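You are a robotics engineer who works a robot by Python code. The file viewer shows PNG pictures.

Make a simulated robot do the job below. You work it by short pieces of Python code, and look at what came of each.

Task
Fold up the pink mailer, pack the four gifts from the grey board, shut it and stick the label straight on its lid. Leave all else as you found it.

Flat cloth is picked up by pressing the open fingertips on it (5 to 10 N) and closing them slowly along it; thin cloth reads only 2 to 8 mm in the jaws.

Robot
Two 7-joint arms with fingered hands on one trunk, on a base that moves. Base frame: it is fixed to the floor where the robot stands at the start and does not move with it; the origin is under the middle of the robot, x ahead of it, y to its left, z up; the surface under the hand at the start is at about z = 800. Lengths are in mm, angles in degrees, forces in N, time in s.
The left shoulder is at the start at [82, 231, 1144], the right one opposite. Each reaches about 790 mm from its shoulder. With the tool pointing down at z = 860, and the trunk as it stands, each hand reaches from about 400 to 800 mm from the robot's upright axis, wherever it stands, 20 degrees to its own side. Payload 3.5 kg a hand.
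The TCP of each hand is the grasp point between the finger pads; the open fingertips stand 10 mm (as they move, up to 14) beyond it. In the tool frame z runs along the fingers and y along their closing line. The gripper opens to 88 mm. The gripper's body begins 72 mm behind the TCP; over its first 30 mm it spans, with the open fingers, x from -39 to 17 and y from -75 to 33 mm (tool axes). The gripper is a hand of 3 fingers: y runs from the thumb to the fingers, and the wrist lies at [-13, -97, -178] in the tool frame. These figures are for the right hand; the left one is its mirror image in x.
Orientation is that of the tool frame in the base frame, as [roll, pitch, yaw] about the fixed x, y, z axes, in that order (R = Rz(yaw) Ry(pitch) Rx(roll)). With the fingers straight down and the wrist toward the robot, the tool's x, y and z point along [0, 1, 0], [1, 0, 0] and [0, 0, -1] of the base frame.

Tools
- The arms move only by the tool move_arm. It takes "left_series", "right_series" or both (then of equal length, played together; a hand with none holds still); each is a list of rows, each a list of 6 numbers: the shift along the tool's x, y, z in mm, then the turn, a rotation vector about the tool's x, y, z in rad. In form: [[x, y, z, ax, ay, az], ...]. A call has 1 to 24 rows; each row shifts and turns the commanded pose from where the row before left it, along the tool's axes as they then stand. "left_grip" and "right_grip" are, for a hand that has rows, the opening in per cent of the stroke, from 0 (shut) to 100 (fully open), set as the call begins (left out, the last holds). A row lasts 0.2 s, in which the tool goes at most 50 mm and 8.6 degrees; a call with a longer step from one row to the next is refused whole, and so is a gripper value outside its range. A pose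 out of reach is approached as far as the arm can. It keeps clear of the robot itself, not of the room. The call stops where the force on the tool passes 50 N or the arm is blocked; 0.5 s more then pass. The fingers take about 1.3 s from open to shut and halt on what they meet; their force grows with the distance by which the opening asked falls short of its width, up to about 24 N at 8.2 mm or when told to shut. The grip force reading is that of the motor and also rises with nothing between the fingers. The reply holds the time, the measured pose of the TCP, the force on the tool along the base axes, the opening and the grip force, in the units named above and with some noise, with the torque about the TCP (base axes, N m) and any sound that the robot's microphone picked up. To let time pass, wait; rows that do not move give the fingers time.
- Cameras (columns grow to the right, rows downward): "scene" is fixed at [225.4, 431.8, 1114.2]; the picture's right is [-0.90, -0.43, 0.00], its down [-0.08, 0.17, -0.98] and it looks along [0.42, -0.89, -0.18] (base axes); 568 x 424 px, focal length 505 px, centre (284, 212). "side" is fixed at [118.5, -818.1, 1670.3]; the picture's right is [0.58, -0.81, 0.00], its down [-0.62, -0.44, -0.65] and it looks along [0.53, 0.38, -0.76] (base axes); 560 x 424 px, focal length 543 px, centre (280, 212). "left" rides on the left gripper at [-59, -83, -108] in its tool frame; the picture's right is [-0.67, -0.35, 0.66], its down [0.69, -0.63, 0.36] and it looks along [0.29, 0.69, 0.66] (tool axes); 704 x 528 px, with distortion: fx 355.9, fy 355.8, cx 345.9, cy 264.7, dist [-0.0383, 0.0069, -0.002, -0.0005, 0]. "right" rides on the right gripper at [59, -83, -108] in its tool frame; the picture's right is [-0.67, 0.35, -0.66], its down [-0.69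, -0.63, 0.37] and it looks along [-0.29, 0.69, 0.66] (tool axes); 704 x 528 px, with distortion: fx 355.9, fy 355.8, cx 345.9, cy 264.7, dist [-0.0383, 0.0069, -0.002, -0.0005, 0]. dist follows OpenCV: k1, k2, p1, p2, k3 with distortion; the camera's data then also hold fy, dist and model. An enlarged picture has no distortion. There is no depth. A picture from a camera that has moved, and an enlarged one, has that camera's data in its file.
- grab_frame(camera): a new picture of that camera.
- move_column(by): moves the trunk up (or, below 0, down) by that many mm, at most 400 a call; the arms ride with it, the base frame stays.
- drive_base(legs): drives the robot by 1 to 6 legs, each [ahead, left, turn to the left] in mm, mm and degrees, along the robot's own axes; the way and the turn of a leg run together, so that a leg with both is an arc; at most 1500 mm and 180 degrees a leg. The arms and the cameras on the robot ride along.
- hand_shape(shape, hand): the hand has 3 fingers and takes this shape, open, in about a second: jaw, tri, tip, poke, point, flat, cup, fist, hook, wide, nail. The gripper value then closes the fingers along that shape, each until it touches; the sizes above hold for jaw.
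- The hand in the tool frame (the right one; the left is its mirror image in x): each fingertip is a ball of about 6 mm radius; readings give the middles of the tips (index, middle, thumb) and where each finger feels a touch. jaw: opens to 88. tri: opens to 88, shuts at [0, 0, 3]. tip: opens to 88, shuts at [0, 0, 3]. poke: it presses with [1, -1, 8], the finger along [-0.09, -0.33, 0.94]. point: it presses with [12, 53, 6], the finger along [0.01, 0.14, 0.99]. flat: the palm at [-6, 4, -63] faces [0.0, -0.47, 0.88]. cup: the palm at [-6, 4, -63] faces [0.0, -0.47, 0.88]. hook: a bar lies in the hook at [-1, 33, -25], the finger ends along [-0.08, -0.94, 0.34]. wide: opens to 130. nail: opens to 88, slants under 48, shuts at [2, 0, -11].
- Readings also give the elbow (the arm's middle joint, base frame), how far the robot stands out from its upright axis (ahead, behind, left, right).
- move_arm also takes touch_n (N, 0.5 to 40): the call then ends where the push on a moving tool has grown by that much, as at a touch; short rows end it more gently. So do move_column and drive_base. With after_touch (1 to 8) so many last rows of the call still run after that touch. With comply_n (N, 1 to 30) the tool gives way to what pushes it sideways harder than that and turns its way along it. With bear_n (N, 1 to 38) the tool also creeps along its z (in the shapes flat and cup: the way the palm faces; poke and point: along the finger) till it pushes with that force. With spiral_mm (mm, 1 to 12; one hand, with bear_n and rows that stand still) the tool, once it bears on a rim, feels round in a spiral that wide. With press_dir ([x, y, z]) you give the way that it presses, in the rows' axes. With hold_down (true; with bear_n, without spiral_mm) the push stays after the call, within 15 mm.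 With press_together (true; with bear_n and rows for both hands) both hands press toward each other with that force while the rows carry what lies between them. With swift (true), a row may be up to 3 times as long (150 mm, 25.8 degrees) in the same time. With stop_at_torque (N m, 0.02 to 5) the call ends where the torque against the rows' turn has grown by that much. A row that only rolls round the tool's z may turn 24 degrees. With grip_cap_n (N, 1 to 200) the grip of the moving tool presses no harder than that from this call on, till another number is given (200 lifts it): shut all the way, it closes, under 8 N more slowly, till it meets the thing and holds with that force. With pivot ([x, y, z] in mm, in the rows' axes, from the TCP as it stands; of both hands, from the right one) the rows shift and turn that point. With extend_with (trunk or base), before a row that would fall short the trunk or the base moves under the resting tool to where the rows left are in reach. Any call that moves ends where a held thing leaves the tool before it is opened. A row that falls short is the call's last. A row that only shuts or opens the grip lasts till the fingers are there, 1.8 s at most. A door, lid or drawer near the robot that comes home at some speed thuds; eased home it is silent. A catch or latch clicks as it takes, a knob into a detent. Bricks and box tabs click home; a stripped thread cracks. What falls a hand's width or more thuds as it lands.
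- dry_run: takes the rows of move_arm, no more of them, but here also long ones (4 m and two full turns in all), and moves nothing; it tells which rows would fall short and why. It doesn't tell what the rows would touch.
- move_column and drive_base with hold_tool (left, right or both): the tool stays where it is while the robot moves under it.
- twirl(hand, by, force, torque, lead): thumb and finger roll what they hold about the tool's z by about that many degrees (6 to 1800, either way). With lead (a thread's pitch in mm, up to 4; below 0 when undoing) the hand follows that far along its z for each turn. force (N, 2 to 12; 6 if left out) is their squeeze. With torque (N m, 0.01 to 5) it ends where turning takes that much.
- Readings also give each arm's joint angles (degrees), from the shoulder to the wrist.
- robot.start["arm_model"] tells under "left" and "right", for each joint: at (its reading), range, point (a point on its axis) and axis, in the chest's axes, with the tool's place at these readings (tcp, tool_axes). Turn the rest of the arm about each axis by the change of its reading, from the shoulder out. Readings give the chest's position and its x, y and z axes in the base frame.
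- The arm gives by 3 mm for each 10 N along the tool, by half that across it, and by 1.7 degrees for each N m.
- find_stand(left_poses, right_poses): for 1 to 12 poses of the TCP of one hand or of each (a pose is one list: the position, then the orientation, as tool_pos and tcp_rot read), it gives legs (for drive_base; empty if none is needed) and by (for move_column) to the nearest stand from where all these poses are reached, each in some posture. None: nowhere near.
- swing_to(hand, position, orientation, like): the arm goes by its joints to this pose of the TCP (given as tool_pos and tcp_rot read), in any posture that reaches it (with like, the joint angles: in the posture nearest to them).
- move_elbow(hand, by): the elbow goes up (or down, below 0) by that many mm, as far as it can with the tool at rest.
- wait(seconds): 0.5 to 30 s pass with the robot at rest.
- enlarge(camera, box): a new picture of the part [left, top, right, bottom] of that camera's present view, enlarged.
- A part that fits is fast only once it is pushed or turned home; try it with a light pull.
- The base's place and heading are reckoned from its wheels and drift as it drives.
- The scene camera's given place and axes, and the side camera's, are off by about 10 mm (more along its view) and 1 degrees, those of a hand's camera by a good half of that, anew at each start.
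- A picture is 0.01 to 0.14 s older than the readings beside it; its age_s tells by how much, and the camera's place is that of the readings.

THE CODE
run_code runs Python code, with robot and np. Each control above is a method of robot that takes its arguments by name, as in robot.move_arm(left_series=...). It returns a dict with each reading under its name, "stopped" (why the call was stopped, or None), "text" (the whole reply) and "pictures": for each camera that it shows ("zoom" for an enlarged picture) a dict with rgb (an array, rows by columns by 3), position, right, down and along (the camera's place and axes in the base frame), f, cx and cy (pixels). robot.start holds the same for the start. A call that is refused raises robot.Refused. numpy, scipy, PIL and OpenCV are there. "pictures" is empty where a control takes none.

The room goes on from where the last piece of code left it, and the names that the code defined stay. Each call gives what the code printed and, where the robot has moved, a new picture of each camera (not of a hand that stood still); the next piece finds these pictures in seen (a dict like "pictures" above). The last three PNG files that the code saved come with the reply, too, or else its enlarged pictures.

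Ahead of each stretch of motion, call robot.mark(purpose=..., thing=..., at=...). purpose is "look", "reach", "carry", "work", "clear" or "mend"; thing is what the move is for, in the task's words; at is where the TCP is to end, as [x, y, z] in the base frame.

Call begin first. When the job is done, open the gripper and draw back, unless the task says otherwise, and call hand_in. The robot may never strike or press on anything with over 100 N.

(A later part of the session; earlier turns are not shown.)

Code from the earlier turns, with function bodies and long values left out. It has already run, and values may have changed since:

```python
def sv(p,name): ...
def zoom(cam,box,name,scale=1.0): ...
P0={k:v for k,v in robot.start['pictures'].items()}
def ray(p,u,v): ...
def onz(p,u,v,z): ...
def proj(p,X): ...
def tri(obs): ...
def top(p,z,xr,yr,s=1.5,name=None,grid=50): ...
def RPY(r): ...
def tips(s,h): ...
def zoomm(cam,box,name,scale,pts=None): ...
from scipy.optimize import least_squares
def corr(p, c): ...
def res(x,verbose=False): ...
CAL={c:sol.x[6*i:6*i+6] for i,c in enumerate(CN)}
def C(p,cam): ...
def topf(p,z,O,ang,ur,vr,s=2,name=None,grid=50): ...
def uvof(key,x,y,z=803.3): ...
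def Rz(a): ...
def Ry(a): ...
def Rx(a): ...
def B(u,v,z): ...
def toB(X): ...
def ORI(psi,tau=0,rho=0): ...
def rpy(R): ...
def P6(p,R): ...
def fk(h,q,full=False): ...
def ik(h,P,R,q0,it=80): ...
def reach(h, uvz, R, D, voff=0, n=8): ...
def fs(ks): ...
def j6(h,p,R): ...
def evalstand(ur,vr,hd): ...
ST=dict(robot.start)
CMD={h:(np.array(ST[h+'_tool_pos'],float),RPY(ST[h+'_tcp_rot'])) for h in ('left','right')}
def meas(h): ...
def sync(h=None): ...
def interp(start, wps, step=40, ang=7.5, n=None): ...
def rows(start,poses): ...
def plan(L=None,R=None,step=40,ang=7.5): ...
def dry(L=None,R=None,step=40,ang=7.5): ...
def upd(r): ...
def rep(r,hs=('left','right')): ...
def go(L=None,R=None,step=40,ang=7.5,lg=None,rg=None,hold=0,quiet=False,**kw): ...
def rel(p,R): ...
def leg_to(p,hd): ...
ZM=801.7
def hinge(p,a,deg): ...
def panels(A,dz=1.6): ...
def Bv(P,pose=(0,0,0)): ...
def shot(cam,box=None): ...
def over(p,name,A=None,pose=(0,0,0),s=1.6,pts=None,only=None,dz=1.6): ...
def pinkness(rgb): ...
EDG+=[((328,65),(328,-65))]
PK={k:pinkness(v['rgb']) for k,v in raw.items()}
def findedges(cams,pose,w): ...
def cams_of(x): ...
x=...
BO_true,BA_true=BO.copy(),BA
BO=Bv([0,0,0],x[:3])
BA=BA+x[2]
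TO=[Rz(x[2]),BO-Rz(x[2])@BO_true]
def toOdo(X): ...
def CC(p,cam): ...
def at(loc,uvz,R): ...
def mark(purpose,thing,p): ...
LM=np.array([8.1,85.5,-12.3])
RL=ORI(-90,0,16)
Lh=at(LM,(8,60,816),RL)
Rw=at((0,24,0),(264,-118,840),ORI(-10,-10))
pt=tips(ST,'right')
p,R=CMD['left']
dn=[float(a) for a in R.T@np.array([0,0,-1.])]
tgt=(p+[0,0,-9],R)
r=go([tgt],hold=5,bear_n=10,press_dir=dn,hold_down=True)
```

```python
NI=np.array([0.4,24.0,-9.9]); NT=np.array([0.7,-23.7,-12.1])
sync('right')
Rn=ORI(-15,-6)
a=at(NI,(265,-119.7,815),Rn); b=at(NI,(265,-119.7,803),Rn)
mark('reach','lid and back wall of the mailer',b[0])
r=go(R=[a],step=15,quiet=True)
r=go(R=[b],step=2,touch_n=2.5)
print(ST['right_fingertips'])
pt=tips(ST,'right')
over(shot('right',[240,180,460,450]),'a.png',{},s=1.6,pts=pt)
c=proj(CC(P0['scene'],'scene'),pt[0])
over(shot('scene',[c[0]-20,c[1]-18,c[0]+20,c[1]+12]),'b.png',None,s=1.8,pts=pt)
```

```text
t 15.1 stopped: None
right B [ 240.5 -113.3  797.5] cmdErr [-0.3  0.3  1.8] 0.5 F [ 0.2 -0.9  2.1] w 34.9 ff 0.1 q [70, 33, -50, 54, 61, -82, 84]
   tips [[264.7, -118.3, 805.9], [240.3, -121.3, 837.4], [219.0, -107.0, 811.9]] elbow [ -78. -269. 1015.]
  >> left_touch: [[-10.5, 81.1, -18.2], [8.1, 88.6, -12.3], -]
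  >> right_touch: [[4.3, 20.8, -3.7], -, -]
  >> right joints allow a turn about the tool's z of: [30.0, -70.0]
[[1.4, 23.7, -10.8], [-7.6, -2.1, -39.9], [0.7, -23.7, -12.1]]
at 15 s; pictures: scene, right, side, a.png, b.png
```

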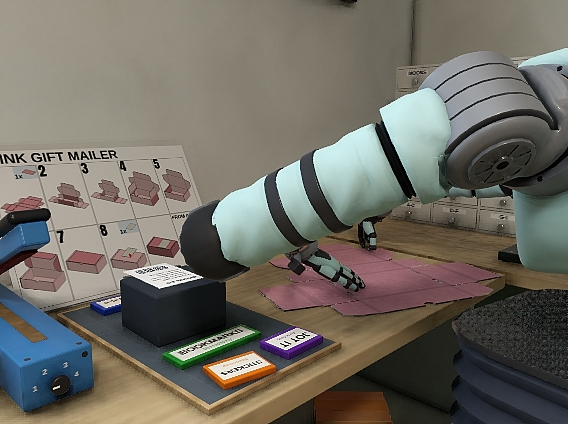

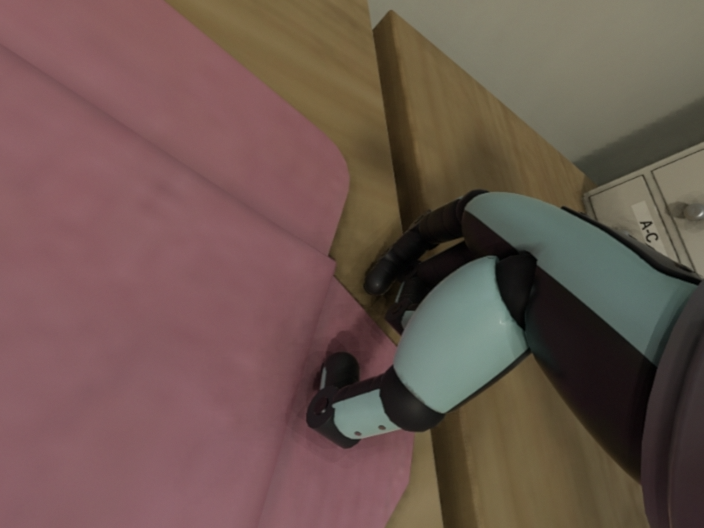

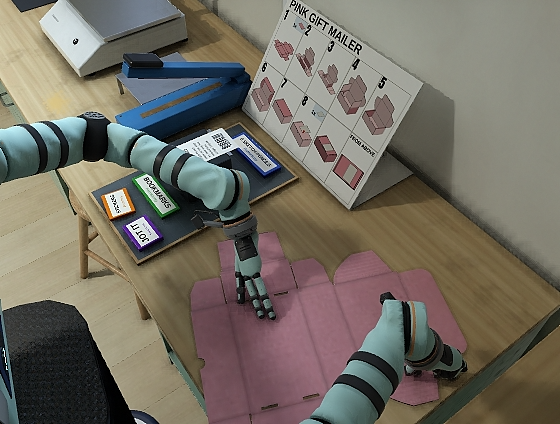

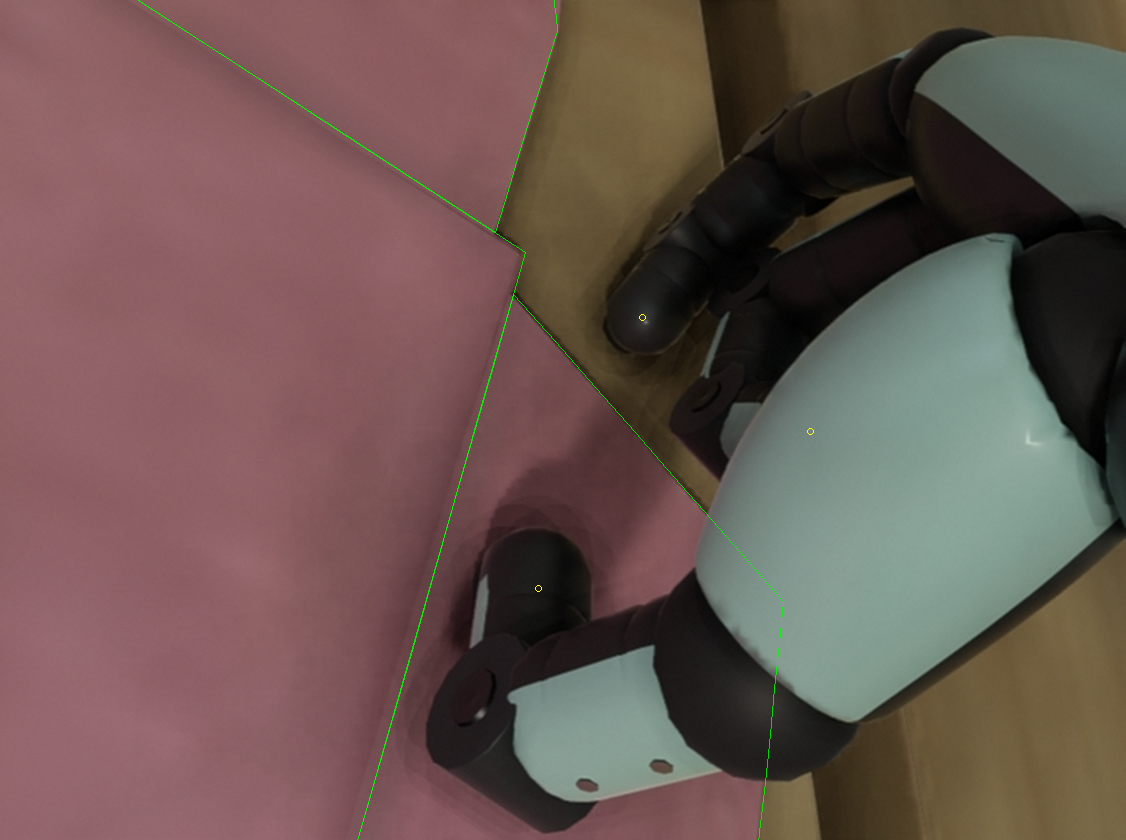

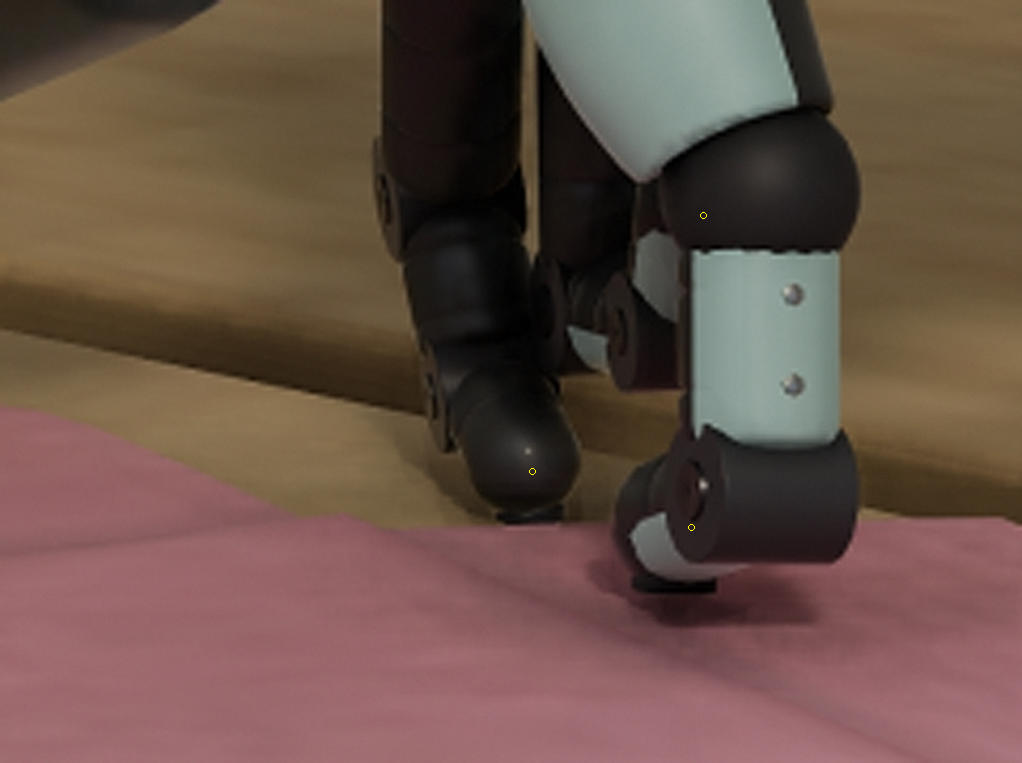

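```python
def shift(h,d,R=None):
    p,S=CMD[h]; return (p+Rz(BA)@np.array(d,float),S if R is None else R)
t=shift('right',(-0.941*13,0.338*13,0))
mark('work','lid and back wall of the mailer',t[0])
r=go(R=[t],step=3,hold=2,touch_n=6)
print(ST['right_fingertips'],r.get('right_mean force'))
pt=tips(ST,'right')
over(shot('right',[300,220,440,390]),'a.png',{},s=1.6,pts=pt)
c=proj(CC(P0['scene'],'scene'),pt[0])
over(shot('scene',[c[0]-20,c[1]-18,c[0]+20,c[1]+12]),'b.png',{},s=1.8,pts=pt)
```

```text
t 16.7 stopped: None
right B [ 230.7 -107.9  798.1] cmdErr [2.1 1.4 2.4] 0.7 F [ 4.2 -0.8  4.4] w 37.3 ff 0.2 q [69, 34, -50, 59, 61, -85, 88]
   tips [[256.2, -113.7, 806.0], [230.3, -115.9, 838.0], [207.3, -100.2, 810.9]] elbow [ -79. -278. 1011.]
  >> left_touch: [[-10.7, 80.0, -18.1], [7.3, 89.4, -12.8], -]
  >> right_touch: [[2.6, 22.2, -4.9], -, -]
  >> right joints allow a turn about the tool's z of: [40.0, -70.0]
[[0.9, 25.3, -10.3], [-7.6, -2.1, -39.9], [1.5, -25.7, -10.4]] [1.81, -2.58, 4.24]
at 17 s; pictures: scene, right, left, side, a.png, b.png
```

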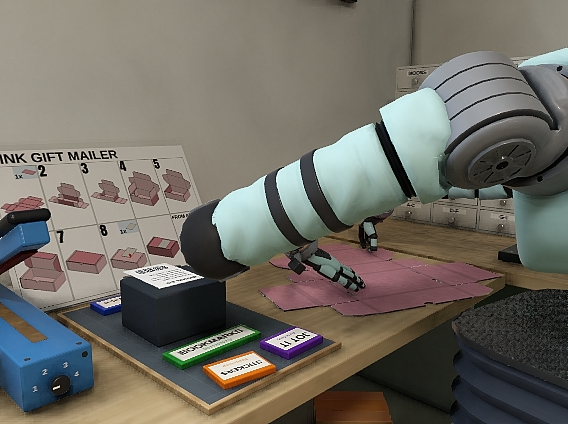

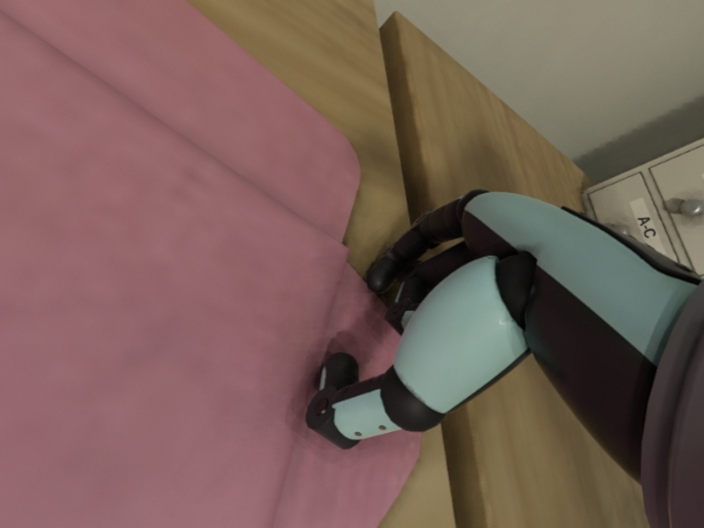

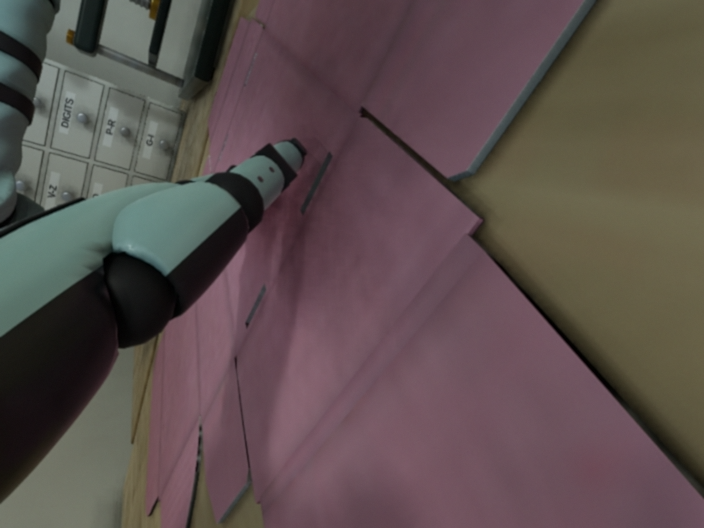

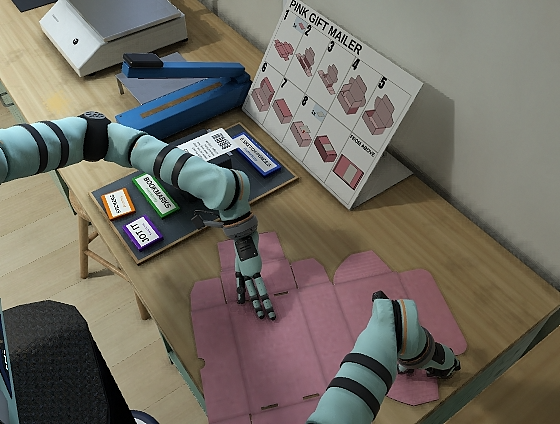

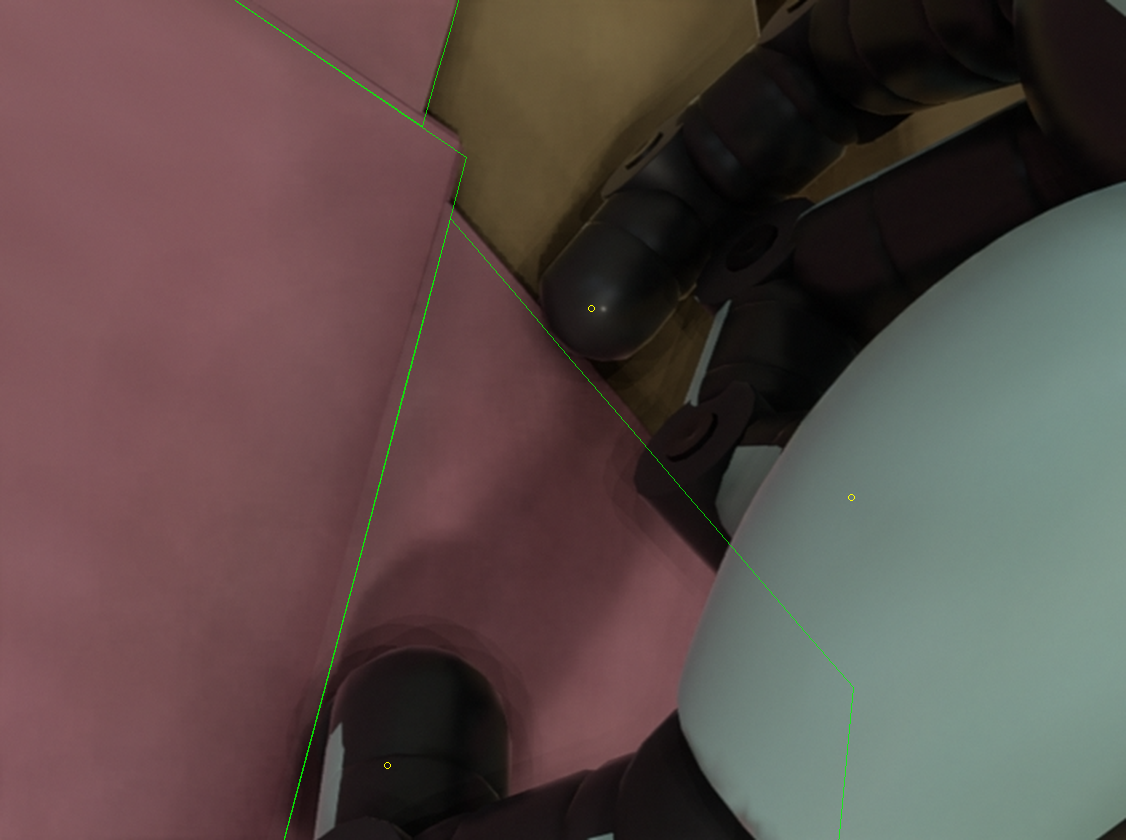

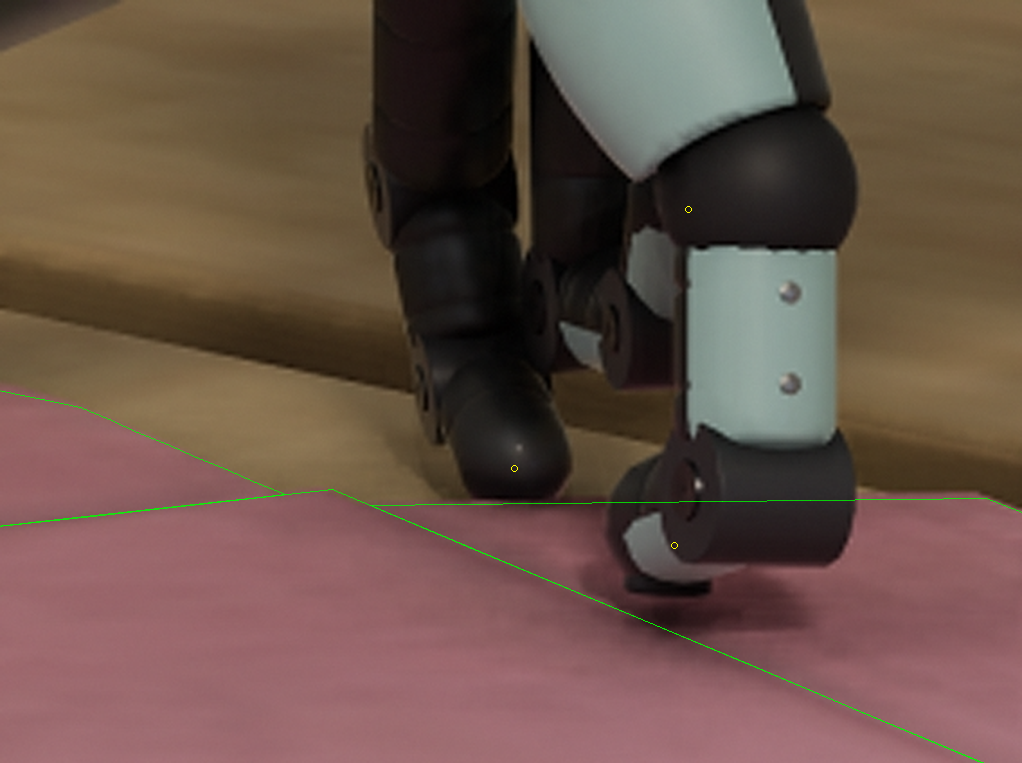

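```python
p,R=CMD['right']; c0=toB(p+R@NI); print(c0)
def arcpt(c,th,dr=0,hu=66.7,sgn=1):
    # rotate point c (blank frame) about a v-parallel hinge by th, radius changed by dr
    d=np.array([(c[0]-hu)*sgn,c[2]-ZM]); r0=np.hypot(*d); a=np.arctan2(d[1],d[0])+np.radians(th)
    return (hu+sgn*(r0+dr)*np.cos(a),c[1],ZM+(r0+dr)*np.sin(a))
c0=c0+[0,0,2]
W=[at(NI,arcpt(c0,th,-th/30*1.0),ORI(-15+th/6,-6+th/3)) for th in (1.5,4,7,11,15,20,25,30)]
mark('work','lid and back wall of the mailer',W[-1][0])
r=go(R=W,step=20,hold=2)
print(ST['right_fingertips'],r.get('right_mean force'))
over(shot('scene',[250,150,510,345]),'a.png',dict(back=30),s=2)
over(shot('right'),'b.png',dict(back=30))
```

```text
[ 252.8 -115.3  803. ]
t 19.0 stopped: None
right B [ 201.8 -110.   885.2] cmdErr [-0.6  1.7 -0.3] 0.4 F [ 0.1  0.2 -0.2] w 35.0 ff 0.1 q [68, 45, -49, 86, 62, -98, 99]
   tips [[224.8, -112.3, 896.3], [195.4, -116.6, 924.8], [177.7, -104.5, 893.7]] elbow [ -84. -331. 1032.]
  >> left_touch: [[-10.5, 79.6, -17.8], [8.2, 88.4, -12.1], -]
  >> right joints allow a turn about the tool's z of: [80.0, -110.0]
[[1.7, 23.9, -9.3], [-7.6, -2.1, -39.9], [1.3, -23.9, -10.4]] [-0.01, 0.31, 0.48]
at 19 s; pictures: scene, right, side, a.png, b.png
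```

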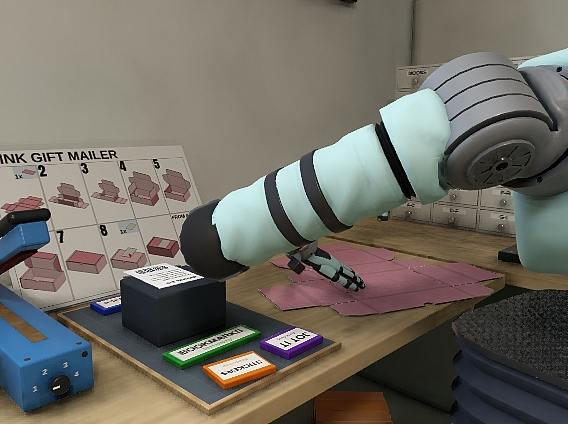

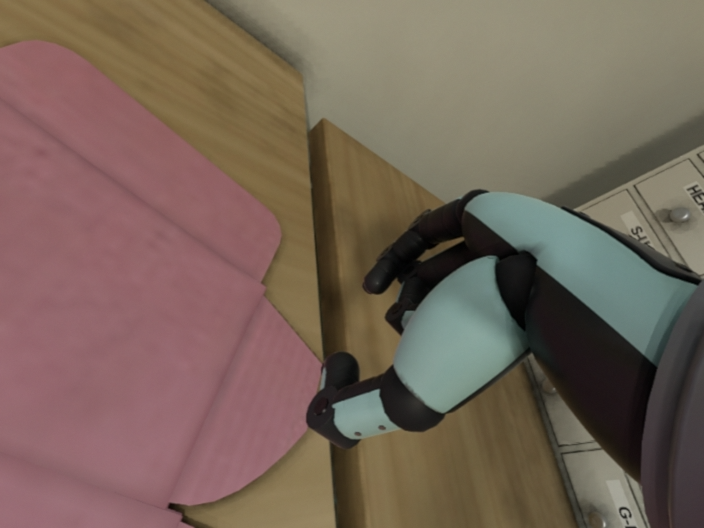

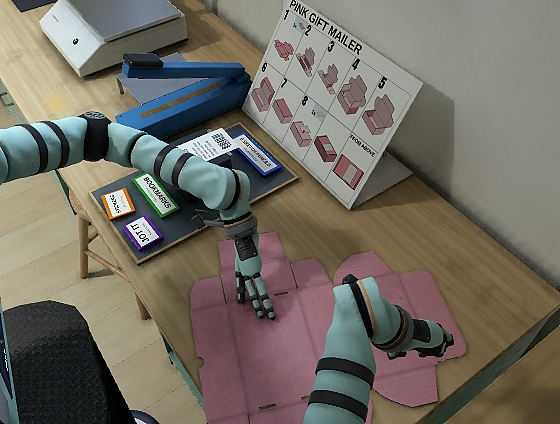

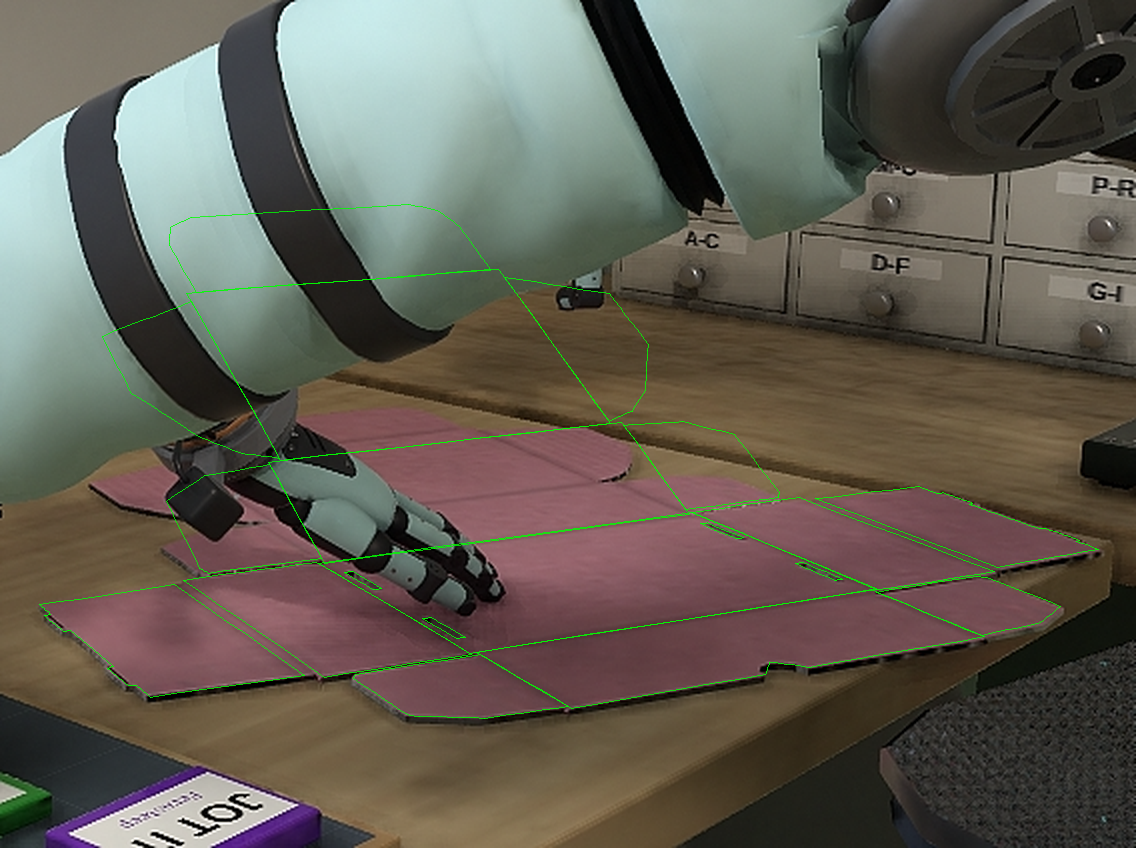

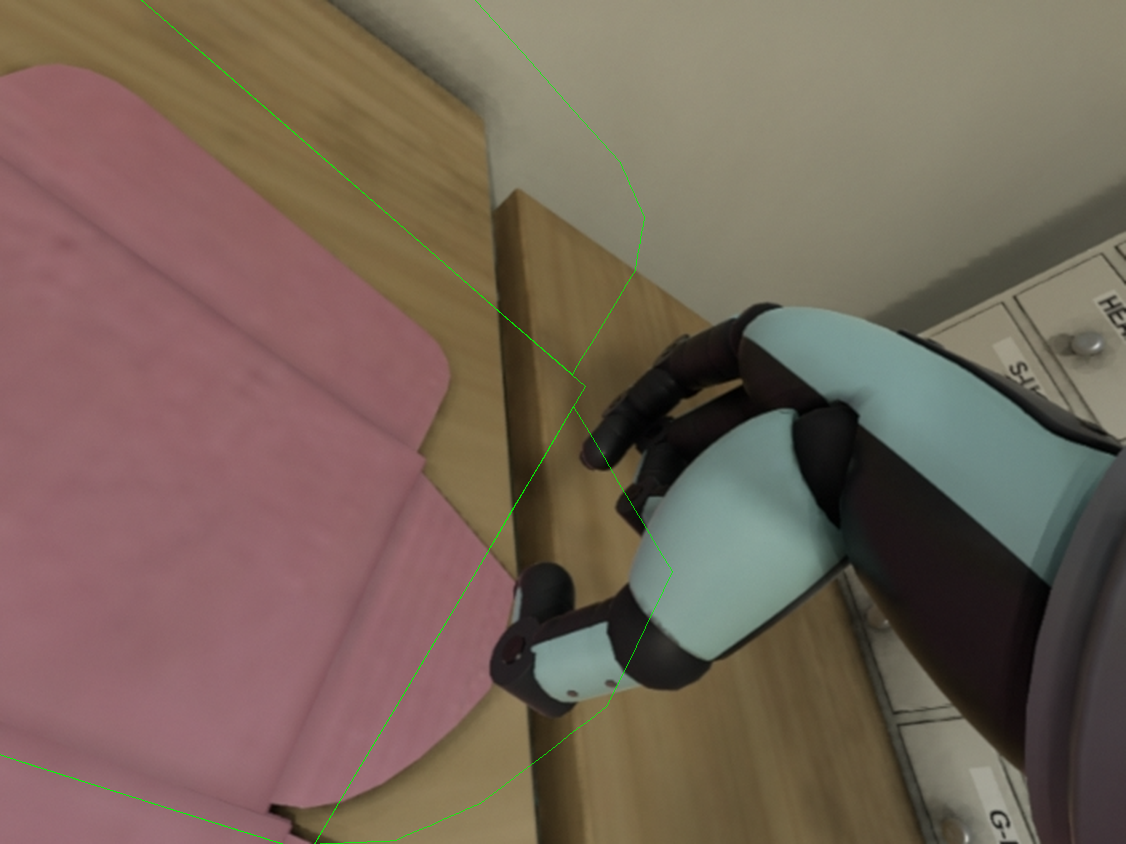

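```python
over(shot('right'),'a.png',{})
over(shot('scene',[260,225,420,300]),'b.png',{},s=2)
over(shot('side',[320,290,480,410]),'c.png',{},s=2)
print(r['text'])
```

```text
t: 19.0
left_tool_pos: [566.2, -459.6, 788.3]
left_tcp_rot: [178.4, -15.9, -41.4]
left_contact_force: [-1.7, -0.2, 10.4]
left_mean force: [-0.67, 1.16, 10.14]
left_still pressing with: 10
left_moment: [-0.54, 0.6, -0.11]
left_gripper_width: 80.7
left_finger_force: 0.0
left_shape: flat
left_fingertips: [[-10.2, 81.2, -20.8], [8.8, 89.1, -15.8], [-34.1, 47.1, -38.8]]
left_touch: [[-10.5, 79.6, -17.8], [8.2, 88.4, -12.1], -]
left_joint angles: [57.2, 45.4, -55.3, 93.9, 102.7, -60.9, -44.2]
left_elbow: [553.7, -74.1, 986.0]
right_tool_pos: [546.9, -781.2, 885.2]
right_tcp_rot: [175.6, 0.0, 38.8]
right_contact_force: [0.2, 0.1, -0.2]
right_mean force: [-0.01, 0.31, 0.48]
right_moment: [-0.05, 0.01, 0.0]
right_gripper_width: 35.0
right_finger_force: 0.1
right_shape: nail
right_fingertips: [[1.7, 23.9, -9.3], [-7.6, -2.1, -39.9], [1.3, -23.9, -10.4]]
right_joint angles: [67.7, 45.4, -49.0, 85.9, 62.1, -97.9, 98.7]
right_elbow: [186.5, -757.6, 1031.9]
right joints allow a turn about the tool's z of: [80.0, -110.0]
trunk travel left (down, up): [-199.0, 256.0]
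robot x, y, heading: [94.2, -260.6, -30.8]
stands out: [707.0, 264.0, 466.0, 456.0]
chest position: [114.4, -274.9, 1118.9]
chest axes: [[0.8474, -0.5011, -0.1756], [0.509, 0.8607, 0.0001], [0.1511, -0.0895, 0.9845]]
at 19 s; pictures: a.png, b.png, c.png
```

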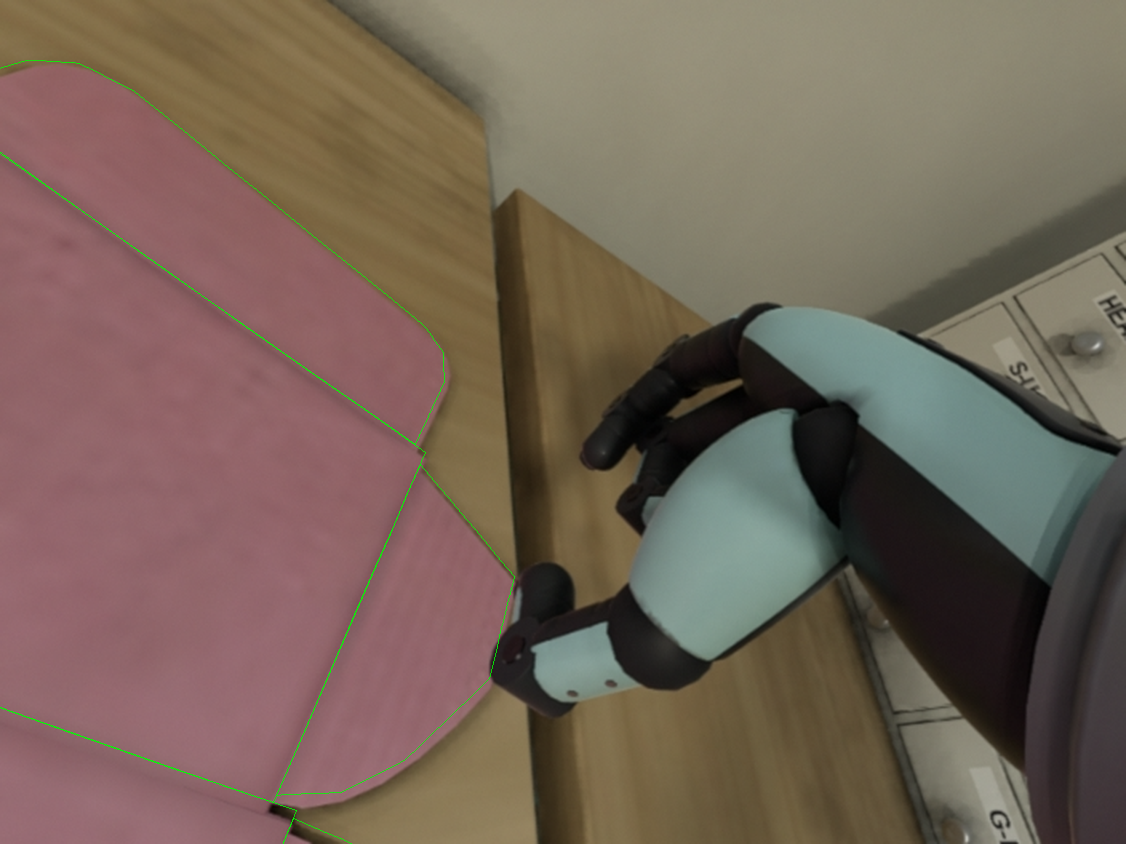

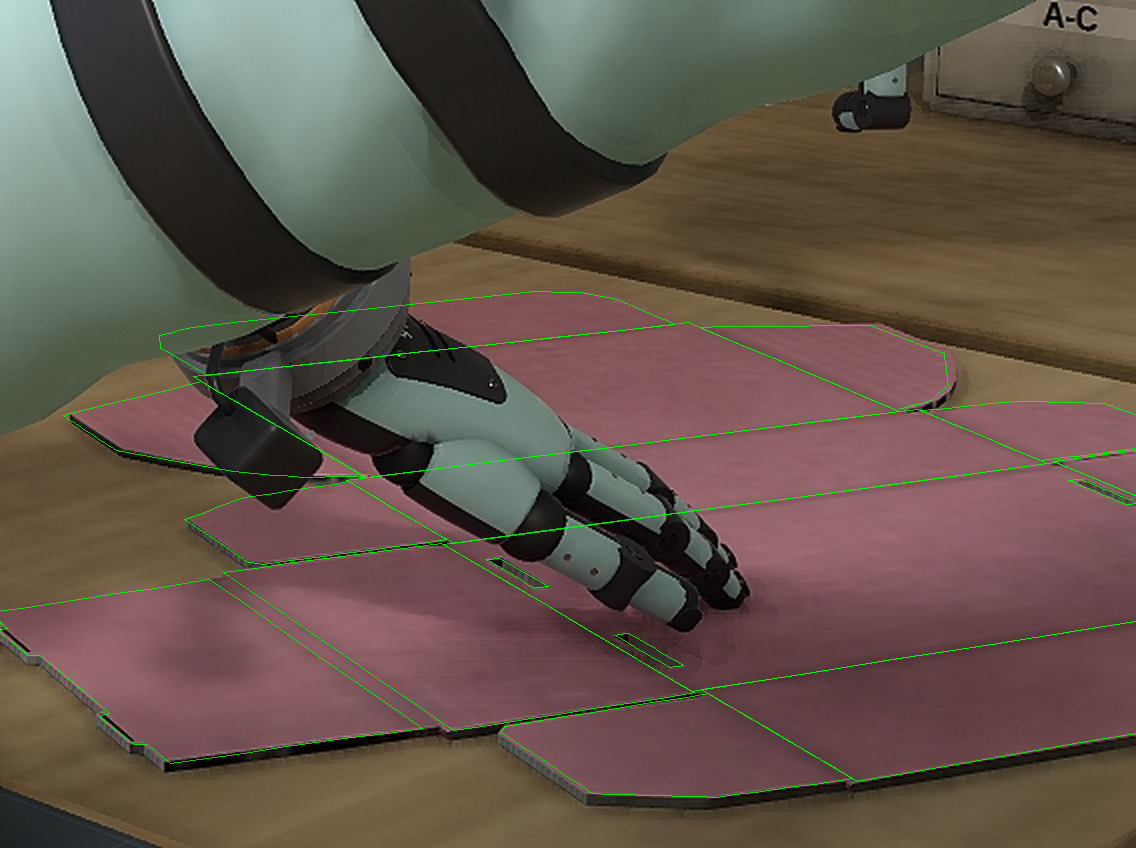

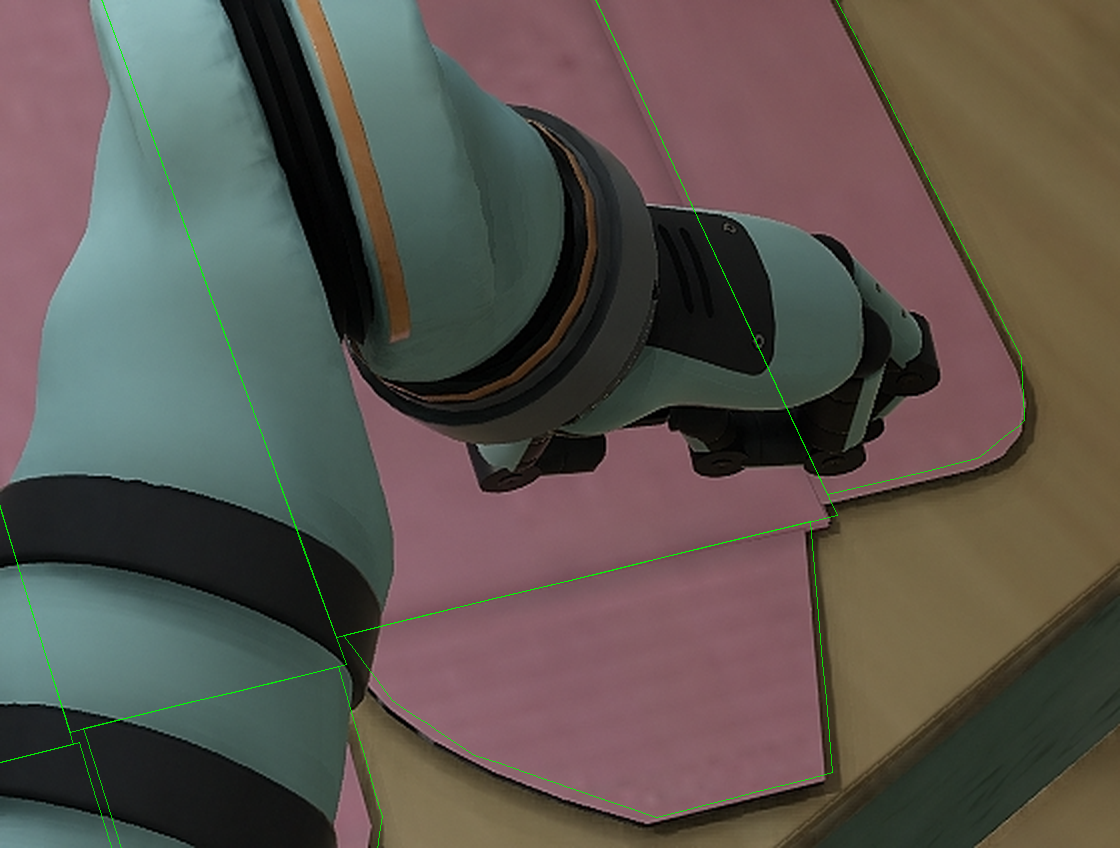

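```python
def fitflat(cams,edges,x0=(0,0,0)):
    global PK,EDG
    PK={k:pinkness(v['rgb']) for k,v in cams.items()}; old=EDG; EDG=edges
    x=np.array(x0,float)
    for w in (12,7,5):
        E=findedges(cams,x,w)
        def rs(x): return np.array([(proj(cams[k],Bv(X,x))-uv)@n/0.5 for k,X,n,uv in E])
        s=least_squares(rs,x,loss='cauchy'); x=s.x
    EDG=old
    print('fit',len(E),np.round(x,2).tolist(),round(float(np.median(np.abs(s.fun)))*0.5,2)); return x
def rebase(x):
    global BO,BA
    BO=Bv([0,0,0],x); BA=BA+x[2]
x=fitflat({'a':shot('side',[180,220,400,386]),'b':shot('side',[300,260,500,411]),'c':shot('side',[180,290,357,424])},EDG)
x2=fitflat({'a':shot('right'),'b':shot('left')},EDG)
pr=shot('right')
print([toB(onz(pr,u/1.6,v/1.6,800)).round(1) for u,v in((500,300),(515,560),(537,830),(535,300),(555,500),(570,830))])
rebase(x)
Rt=ORI(65,10)
w1=at(NT,(215,-160,860),ORI(35,6)); w2=at(NT,(203,-169,815),Rt)
dry(R=[w1,w2]+[at(NT,(203,-98-64*np.cos(a),802+64*np.sin(a)+6),Rt) for a in np.radians([20,40,60,80,100])])
```

```text
fit 74 [-1.67, 0.65, -0.62] 0.49
fit 55 [-1.82, 1.25, -0.83] 0.75
[array([ 391.1, -103. ,  800. ]), array([ 246.2, -157.4,  800. ]), array([ 152.2, -195.6,  800. ]), array([ 416.8, -124.4,  800. ]), array([ 289.7, -172.2,  800. ]), array([ 156. , -212.1,  800. ])]
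every row is in reach
right fingertips at the last pose, as now bent (base frame): [[604.0, -744.0, 879.0], [578.0, -764.0, 903.0], [560.0, -762.0, 871.0]]
at 19 s; pictures: scene, side, 091_zoom.png, 092_zoom.png, 093_zoom.png
```

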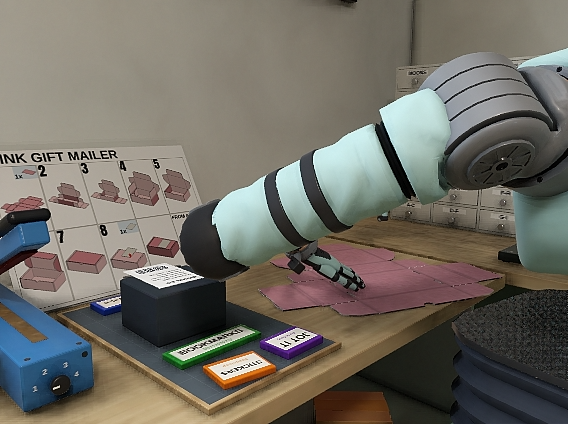

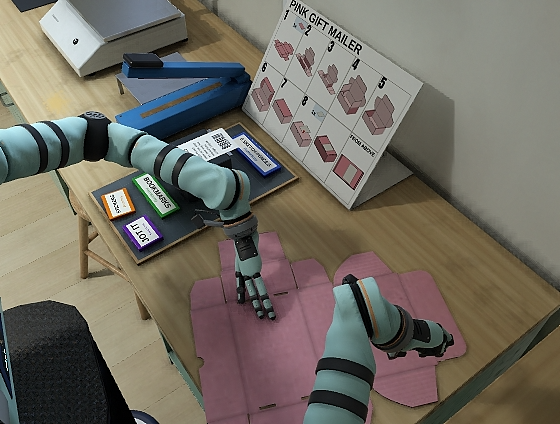

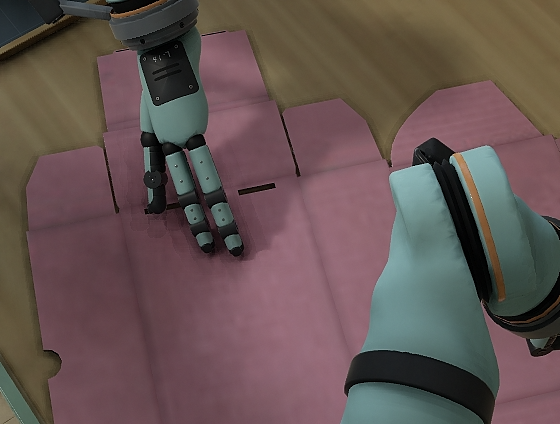

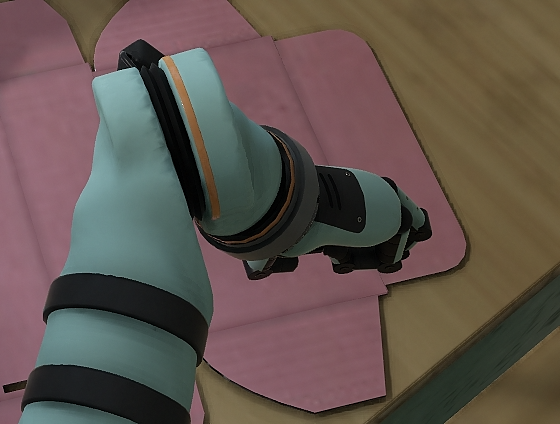

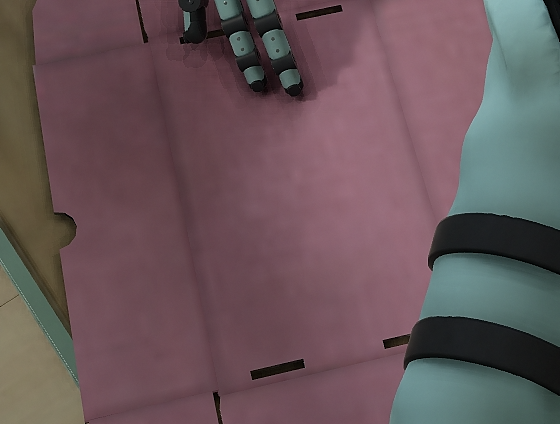

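```python
pa=shot('side',[420,330,544,424]); over(pa,'a.png',{},s=2)
pb=shot('right',[270,330,420,528]); over(pb,'b.png',{},s=1.6)
pc=shot('right',[270,60,420,258]); over(pc,'c.png',{},s=1.6)
```

```text
at 19 s; pictures: a.png, b.png, c.png
```

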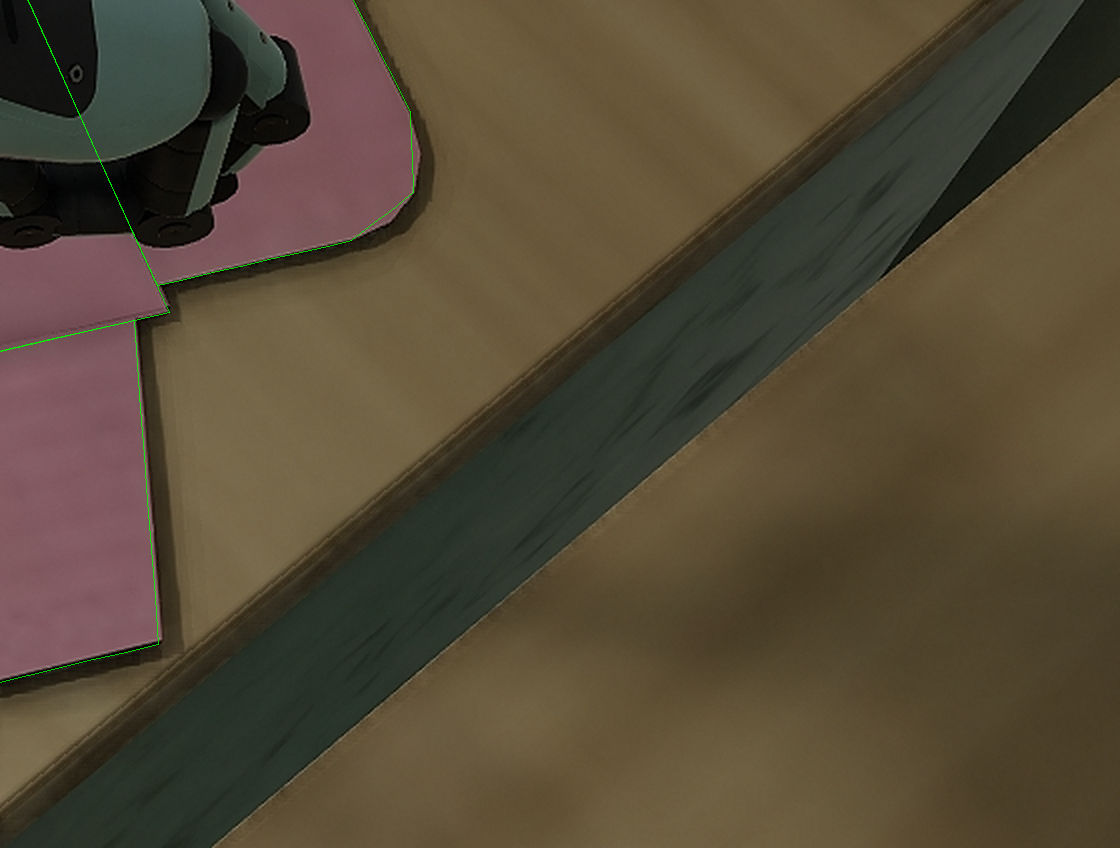

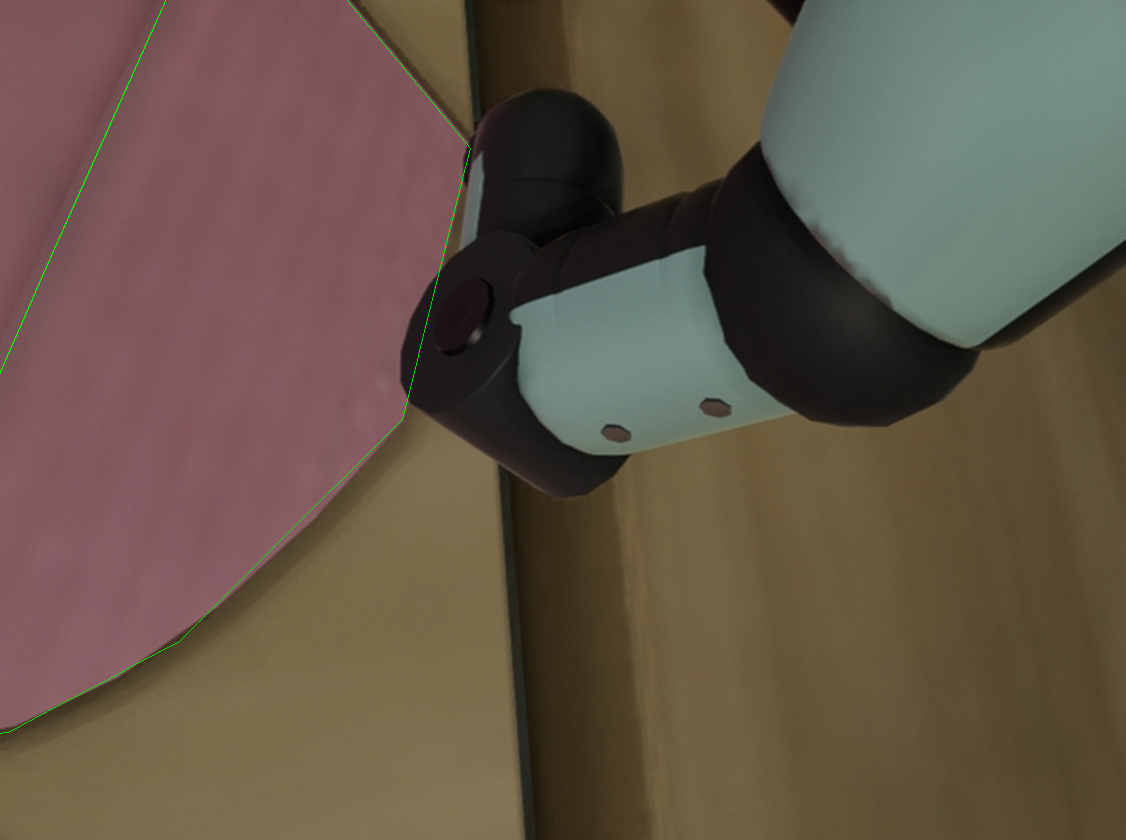

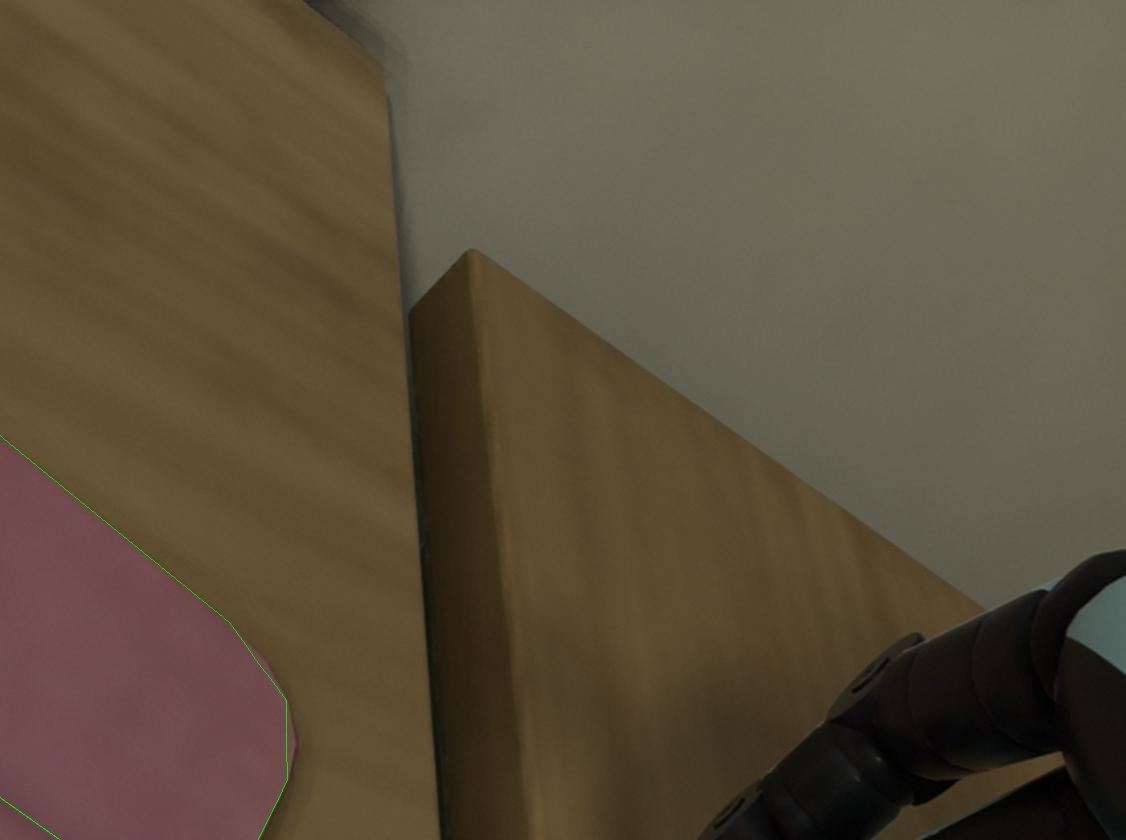

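```python
e1=[toB(onz(pa,u/2,v/2,799)) for u,v in((0,815),(985,3))]
e2=[toB(onz(pa,u/2,v/2,799)) for u,v in((213,847),(1119,78))]
print(e1,e2)
d=(e1[1]-e1[0])[:2]; d/=np.linalg.norm(d); n=np.array([d[1],-d[0]]); print(np.degrees(np.arctan2(d[1],d[0])),n)
print('gap',[(q-e1[0])[:2]@n for q in e2],'corner',(np.array([236.7,-157])-e1[0][:2])@n)
for z in (790,799,808):
    print(z,[round((toB(onz(pb,u/1.6,v/1.6,z))-e1[0])[:2]@n,1) for u,v in((466,0),(526,839),(568,0),(652,839))],[round((toB(onz(pa,u/2,v/2,z))-e1[0])[:2]@n,1) for u,v in((213,847),(1119,78))])
GAP0=B(*e1[0]); GD=Rz(BA)@np.r_[d,0]; GN=Rz(BA)@np.r_[n,0]
for ang in (-6,-8,-10):
    piv=np.array([0,60,0.]); q=Rz(ang)@(np.array([236.7,-157,0])-piv)+piv; print(ang,q,(q-e1[0])[:2]@n)
```

```text
[array([ 198.1, -177.8,  799. ]), array([451.8, -72.7, 799. ])] [array([ 232.6, -191.7,  799. ]), array([468.9, -93.6, 799. ])]
22.50590617741599 [ 0.4 -0.9]
gap [np.float64(26.014731455835864), np.float64(25.857112563554644)] corner -4.48297316715925
790 [np.float64(8.8), np.float64(8.0), np.float64(36.2), np.float64(33.8)] [np.float64(25.0), np.float64(24.8)]
799 [np.float64(0.9), np.float64(0.1), np.float64(27.0), np.float64(24.7)] [np.float64(26.0), np.float64(25.9)]
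808 [np.float64(-7.1), np.float64(-7.8), np.float64(17.8), np.float64(15.7)] [np.float64(27.1), np.float64(26.9)]
-6 [ 212.7 -180.6    0. ] 8.097578963688408
-8 [ 204.2 -187.8    0. ] 11.55754633755828
-10 [ 195.4 -194.8    0. ] 14.6433383125737
at 19 s; pictures: none, as the robot has not moved
```

```python
sync('left'); p,R=CMD['left']; dn=[float(a) for a in R.T@np.array([0,0,-1.])]
t=shift('left',(-7,-27,0))
mark('work','pink mailer',t[0])
r=go([t],step=6,hold=2,bear_n=10,press_dir=dn,hold_down=True)
def sidecams(): return {'a':shot('side',[180,220,400,386]),'b':shot('side',[300,260,500,411]),'c':shot('side',[180,290,357,424])}
cams=sidecams()
x=fitflat(cams,EDG,(-7,-26,0))
over(cams['b'],'a.png',{},x,s=2); over(shot('right'),'b.png',{},x); over(shot('scene',[250,200,530,345]),'c.png',{},x,s=2)
```

```text
t 20.9 stopped: None
left B [ -1.8 117.6 787.4] cmdErr [ 1.4  1.1 -0.9] 0.8 F [1.7 2.  9.9] w 80.7 ff 0.0 q [58, 43, -57, 96, 98, -60, -38]
   tips [[-15.0, 37.3, 806.5], [4.1, 29.3, 806.4], [-44.5, 70.5, 816.5]] elbow [-257.  412.  982.]
  >> left_touch: [[-11.1, 79.9, -17.6], [7.1, 88.5, -10.9], -]
  >> left joints allow a turn about the tool's z of: [220.0, -130.0]
fit 75 [-0.97, -3.53, 0.17] 0.52
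at 21 s; pictures: scene, left, side, a.png, b.png, c.png
```

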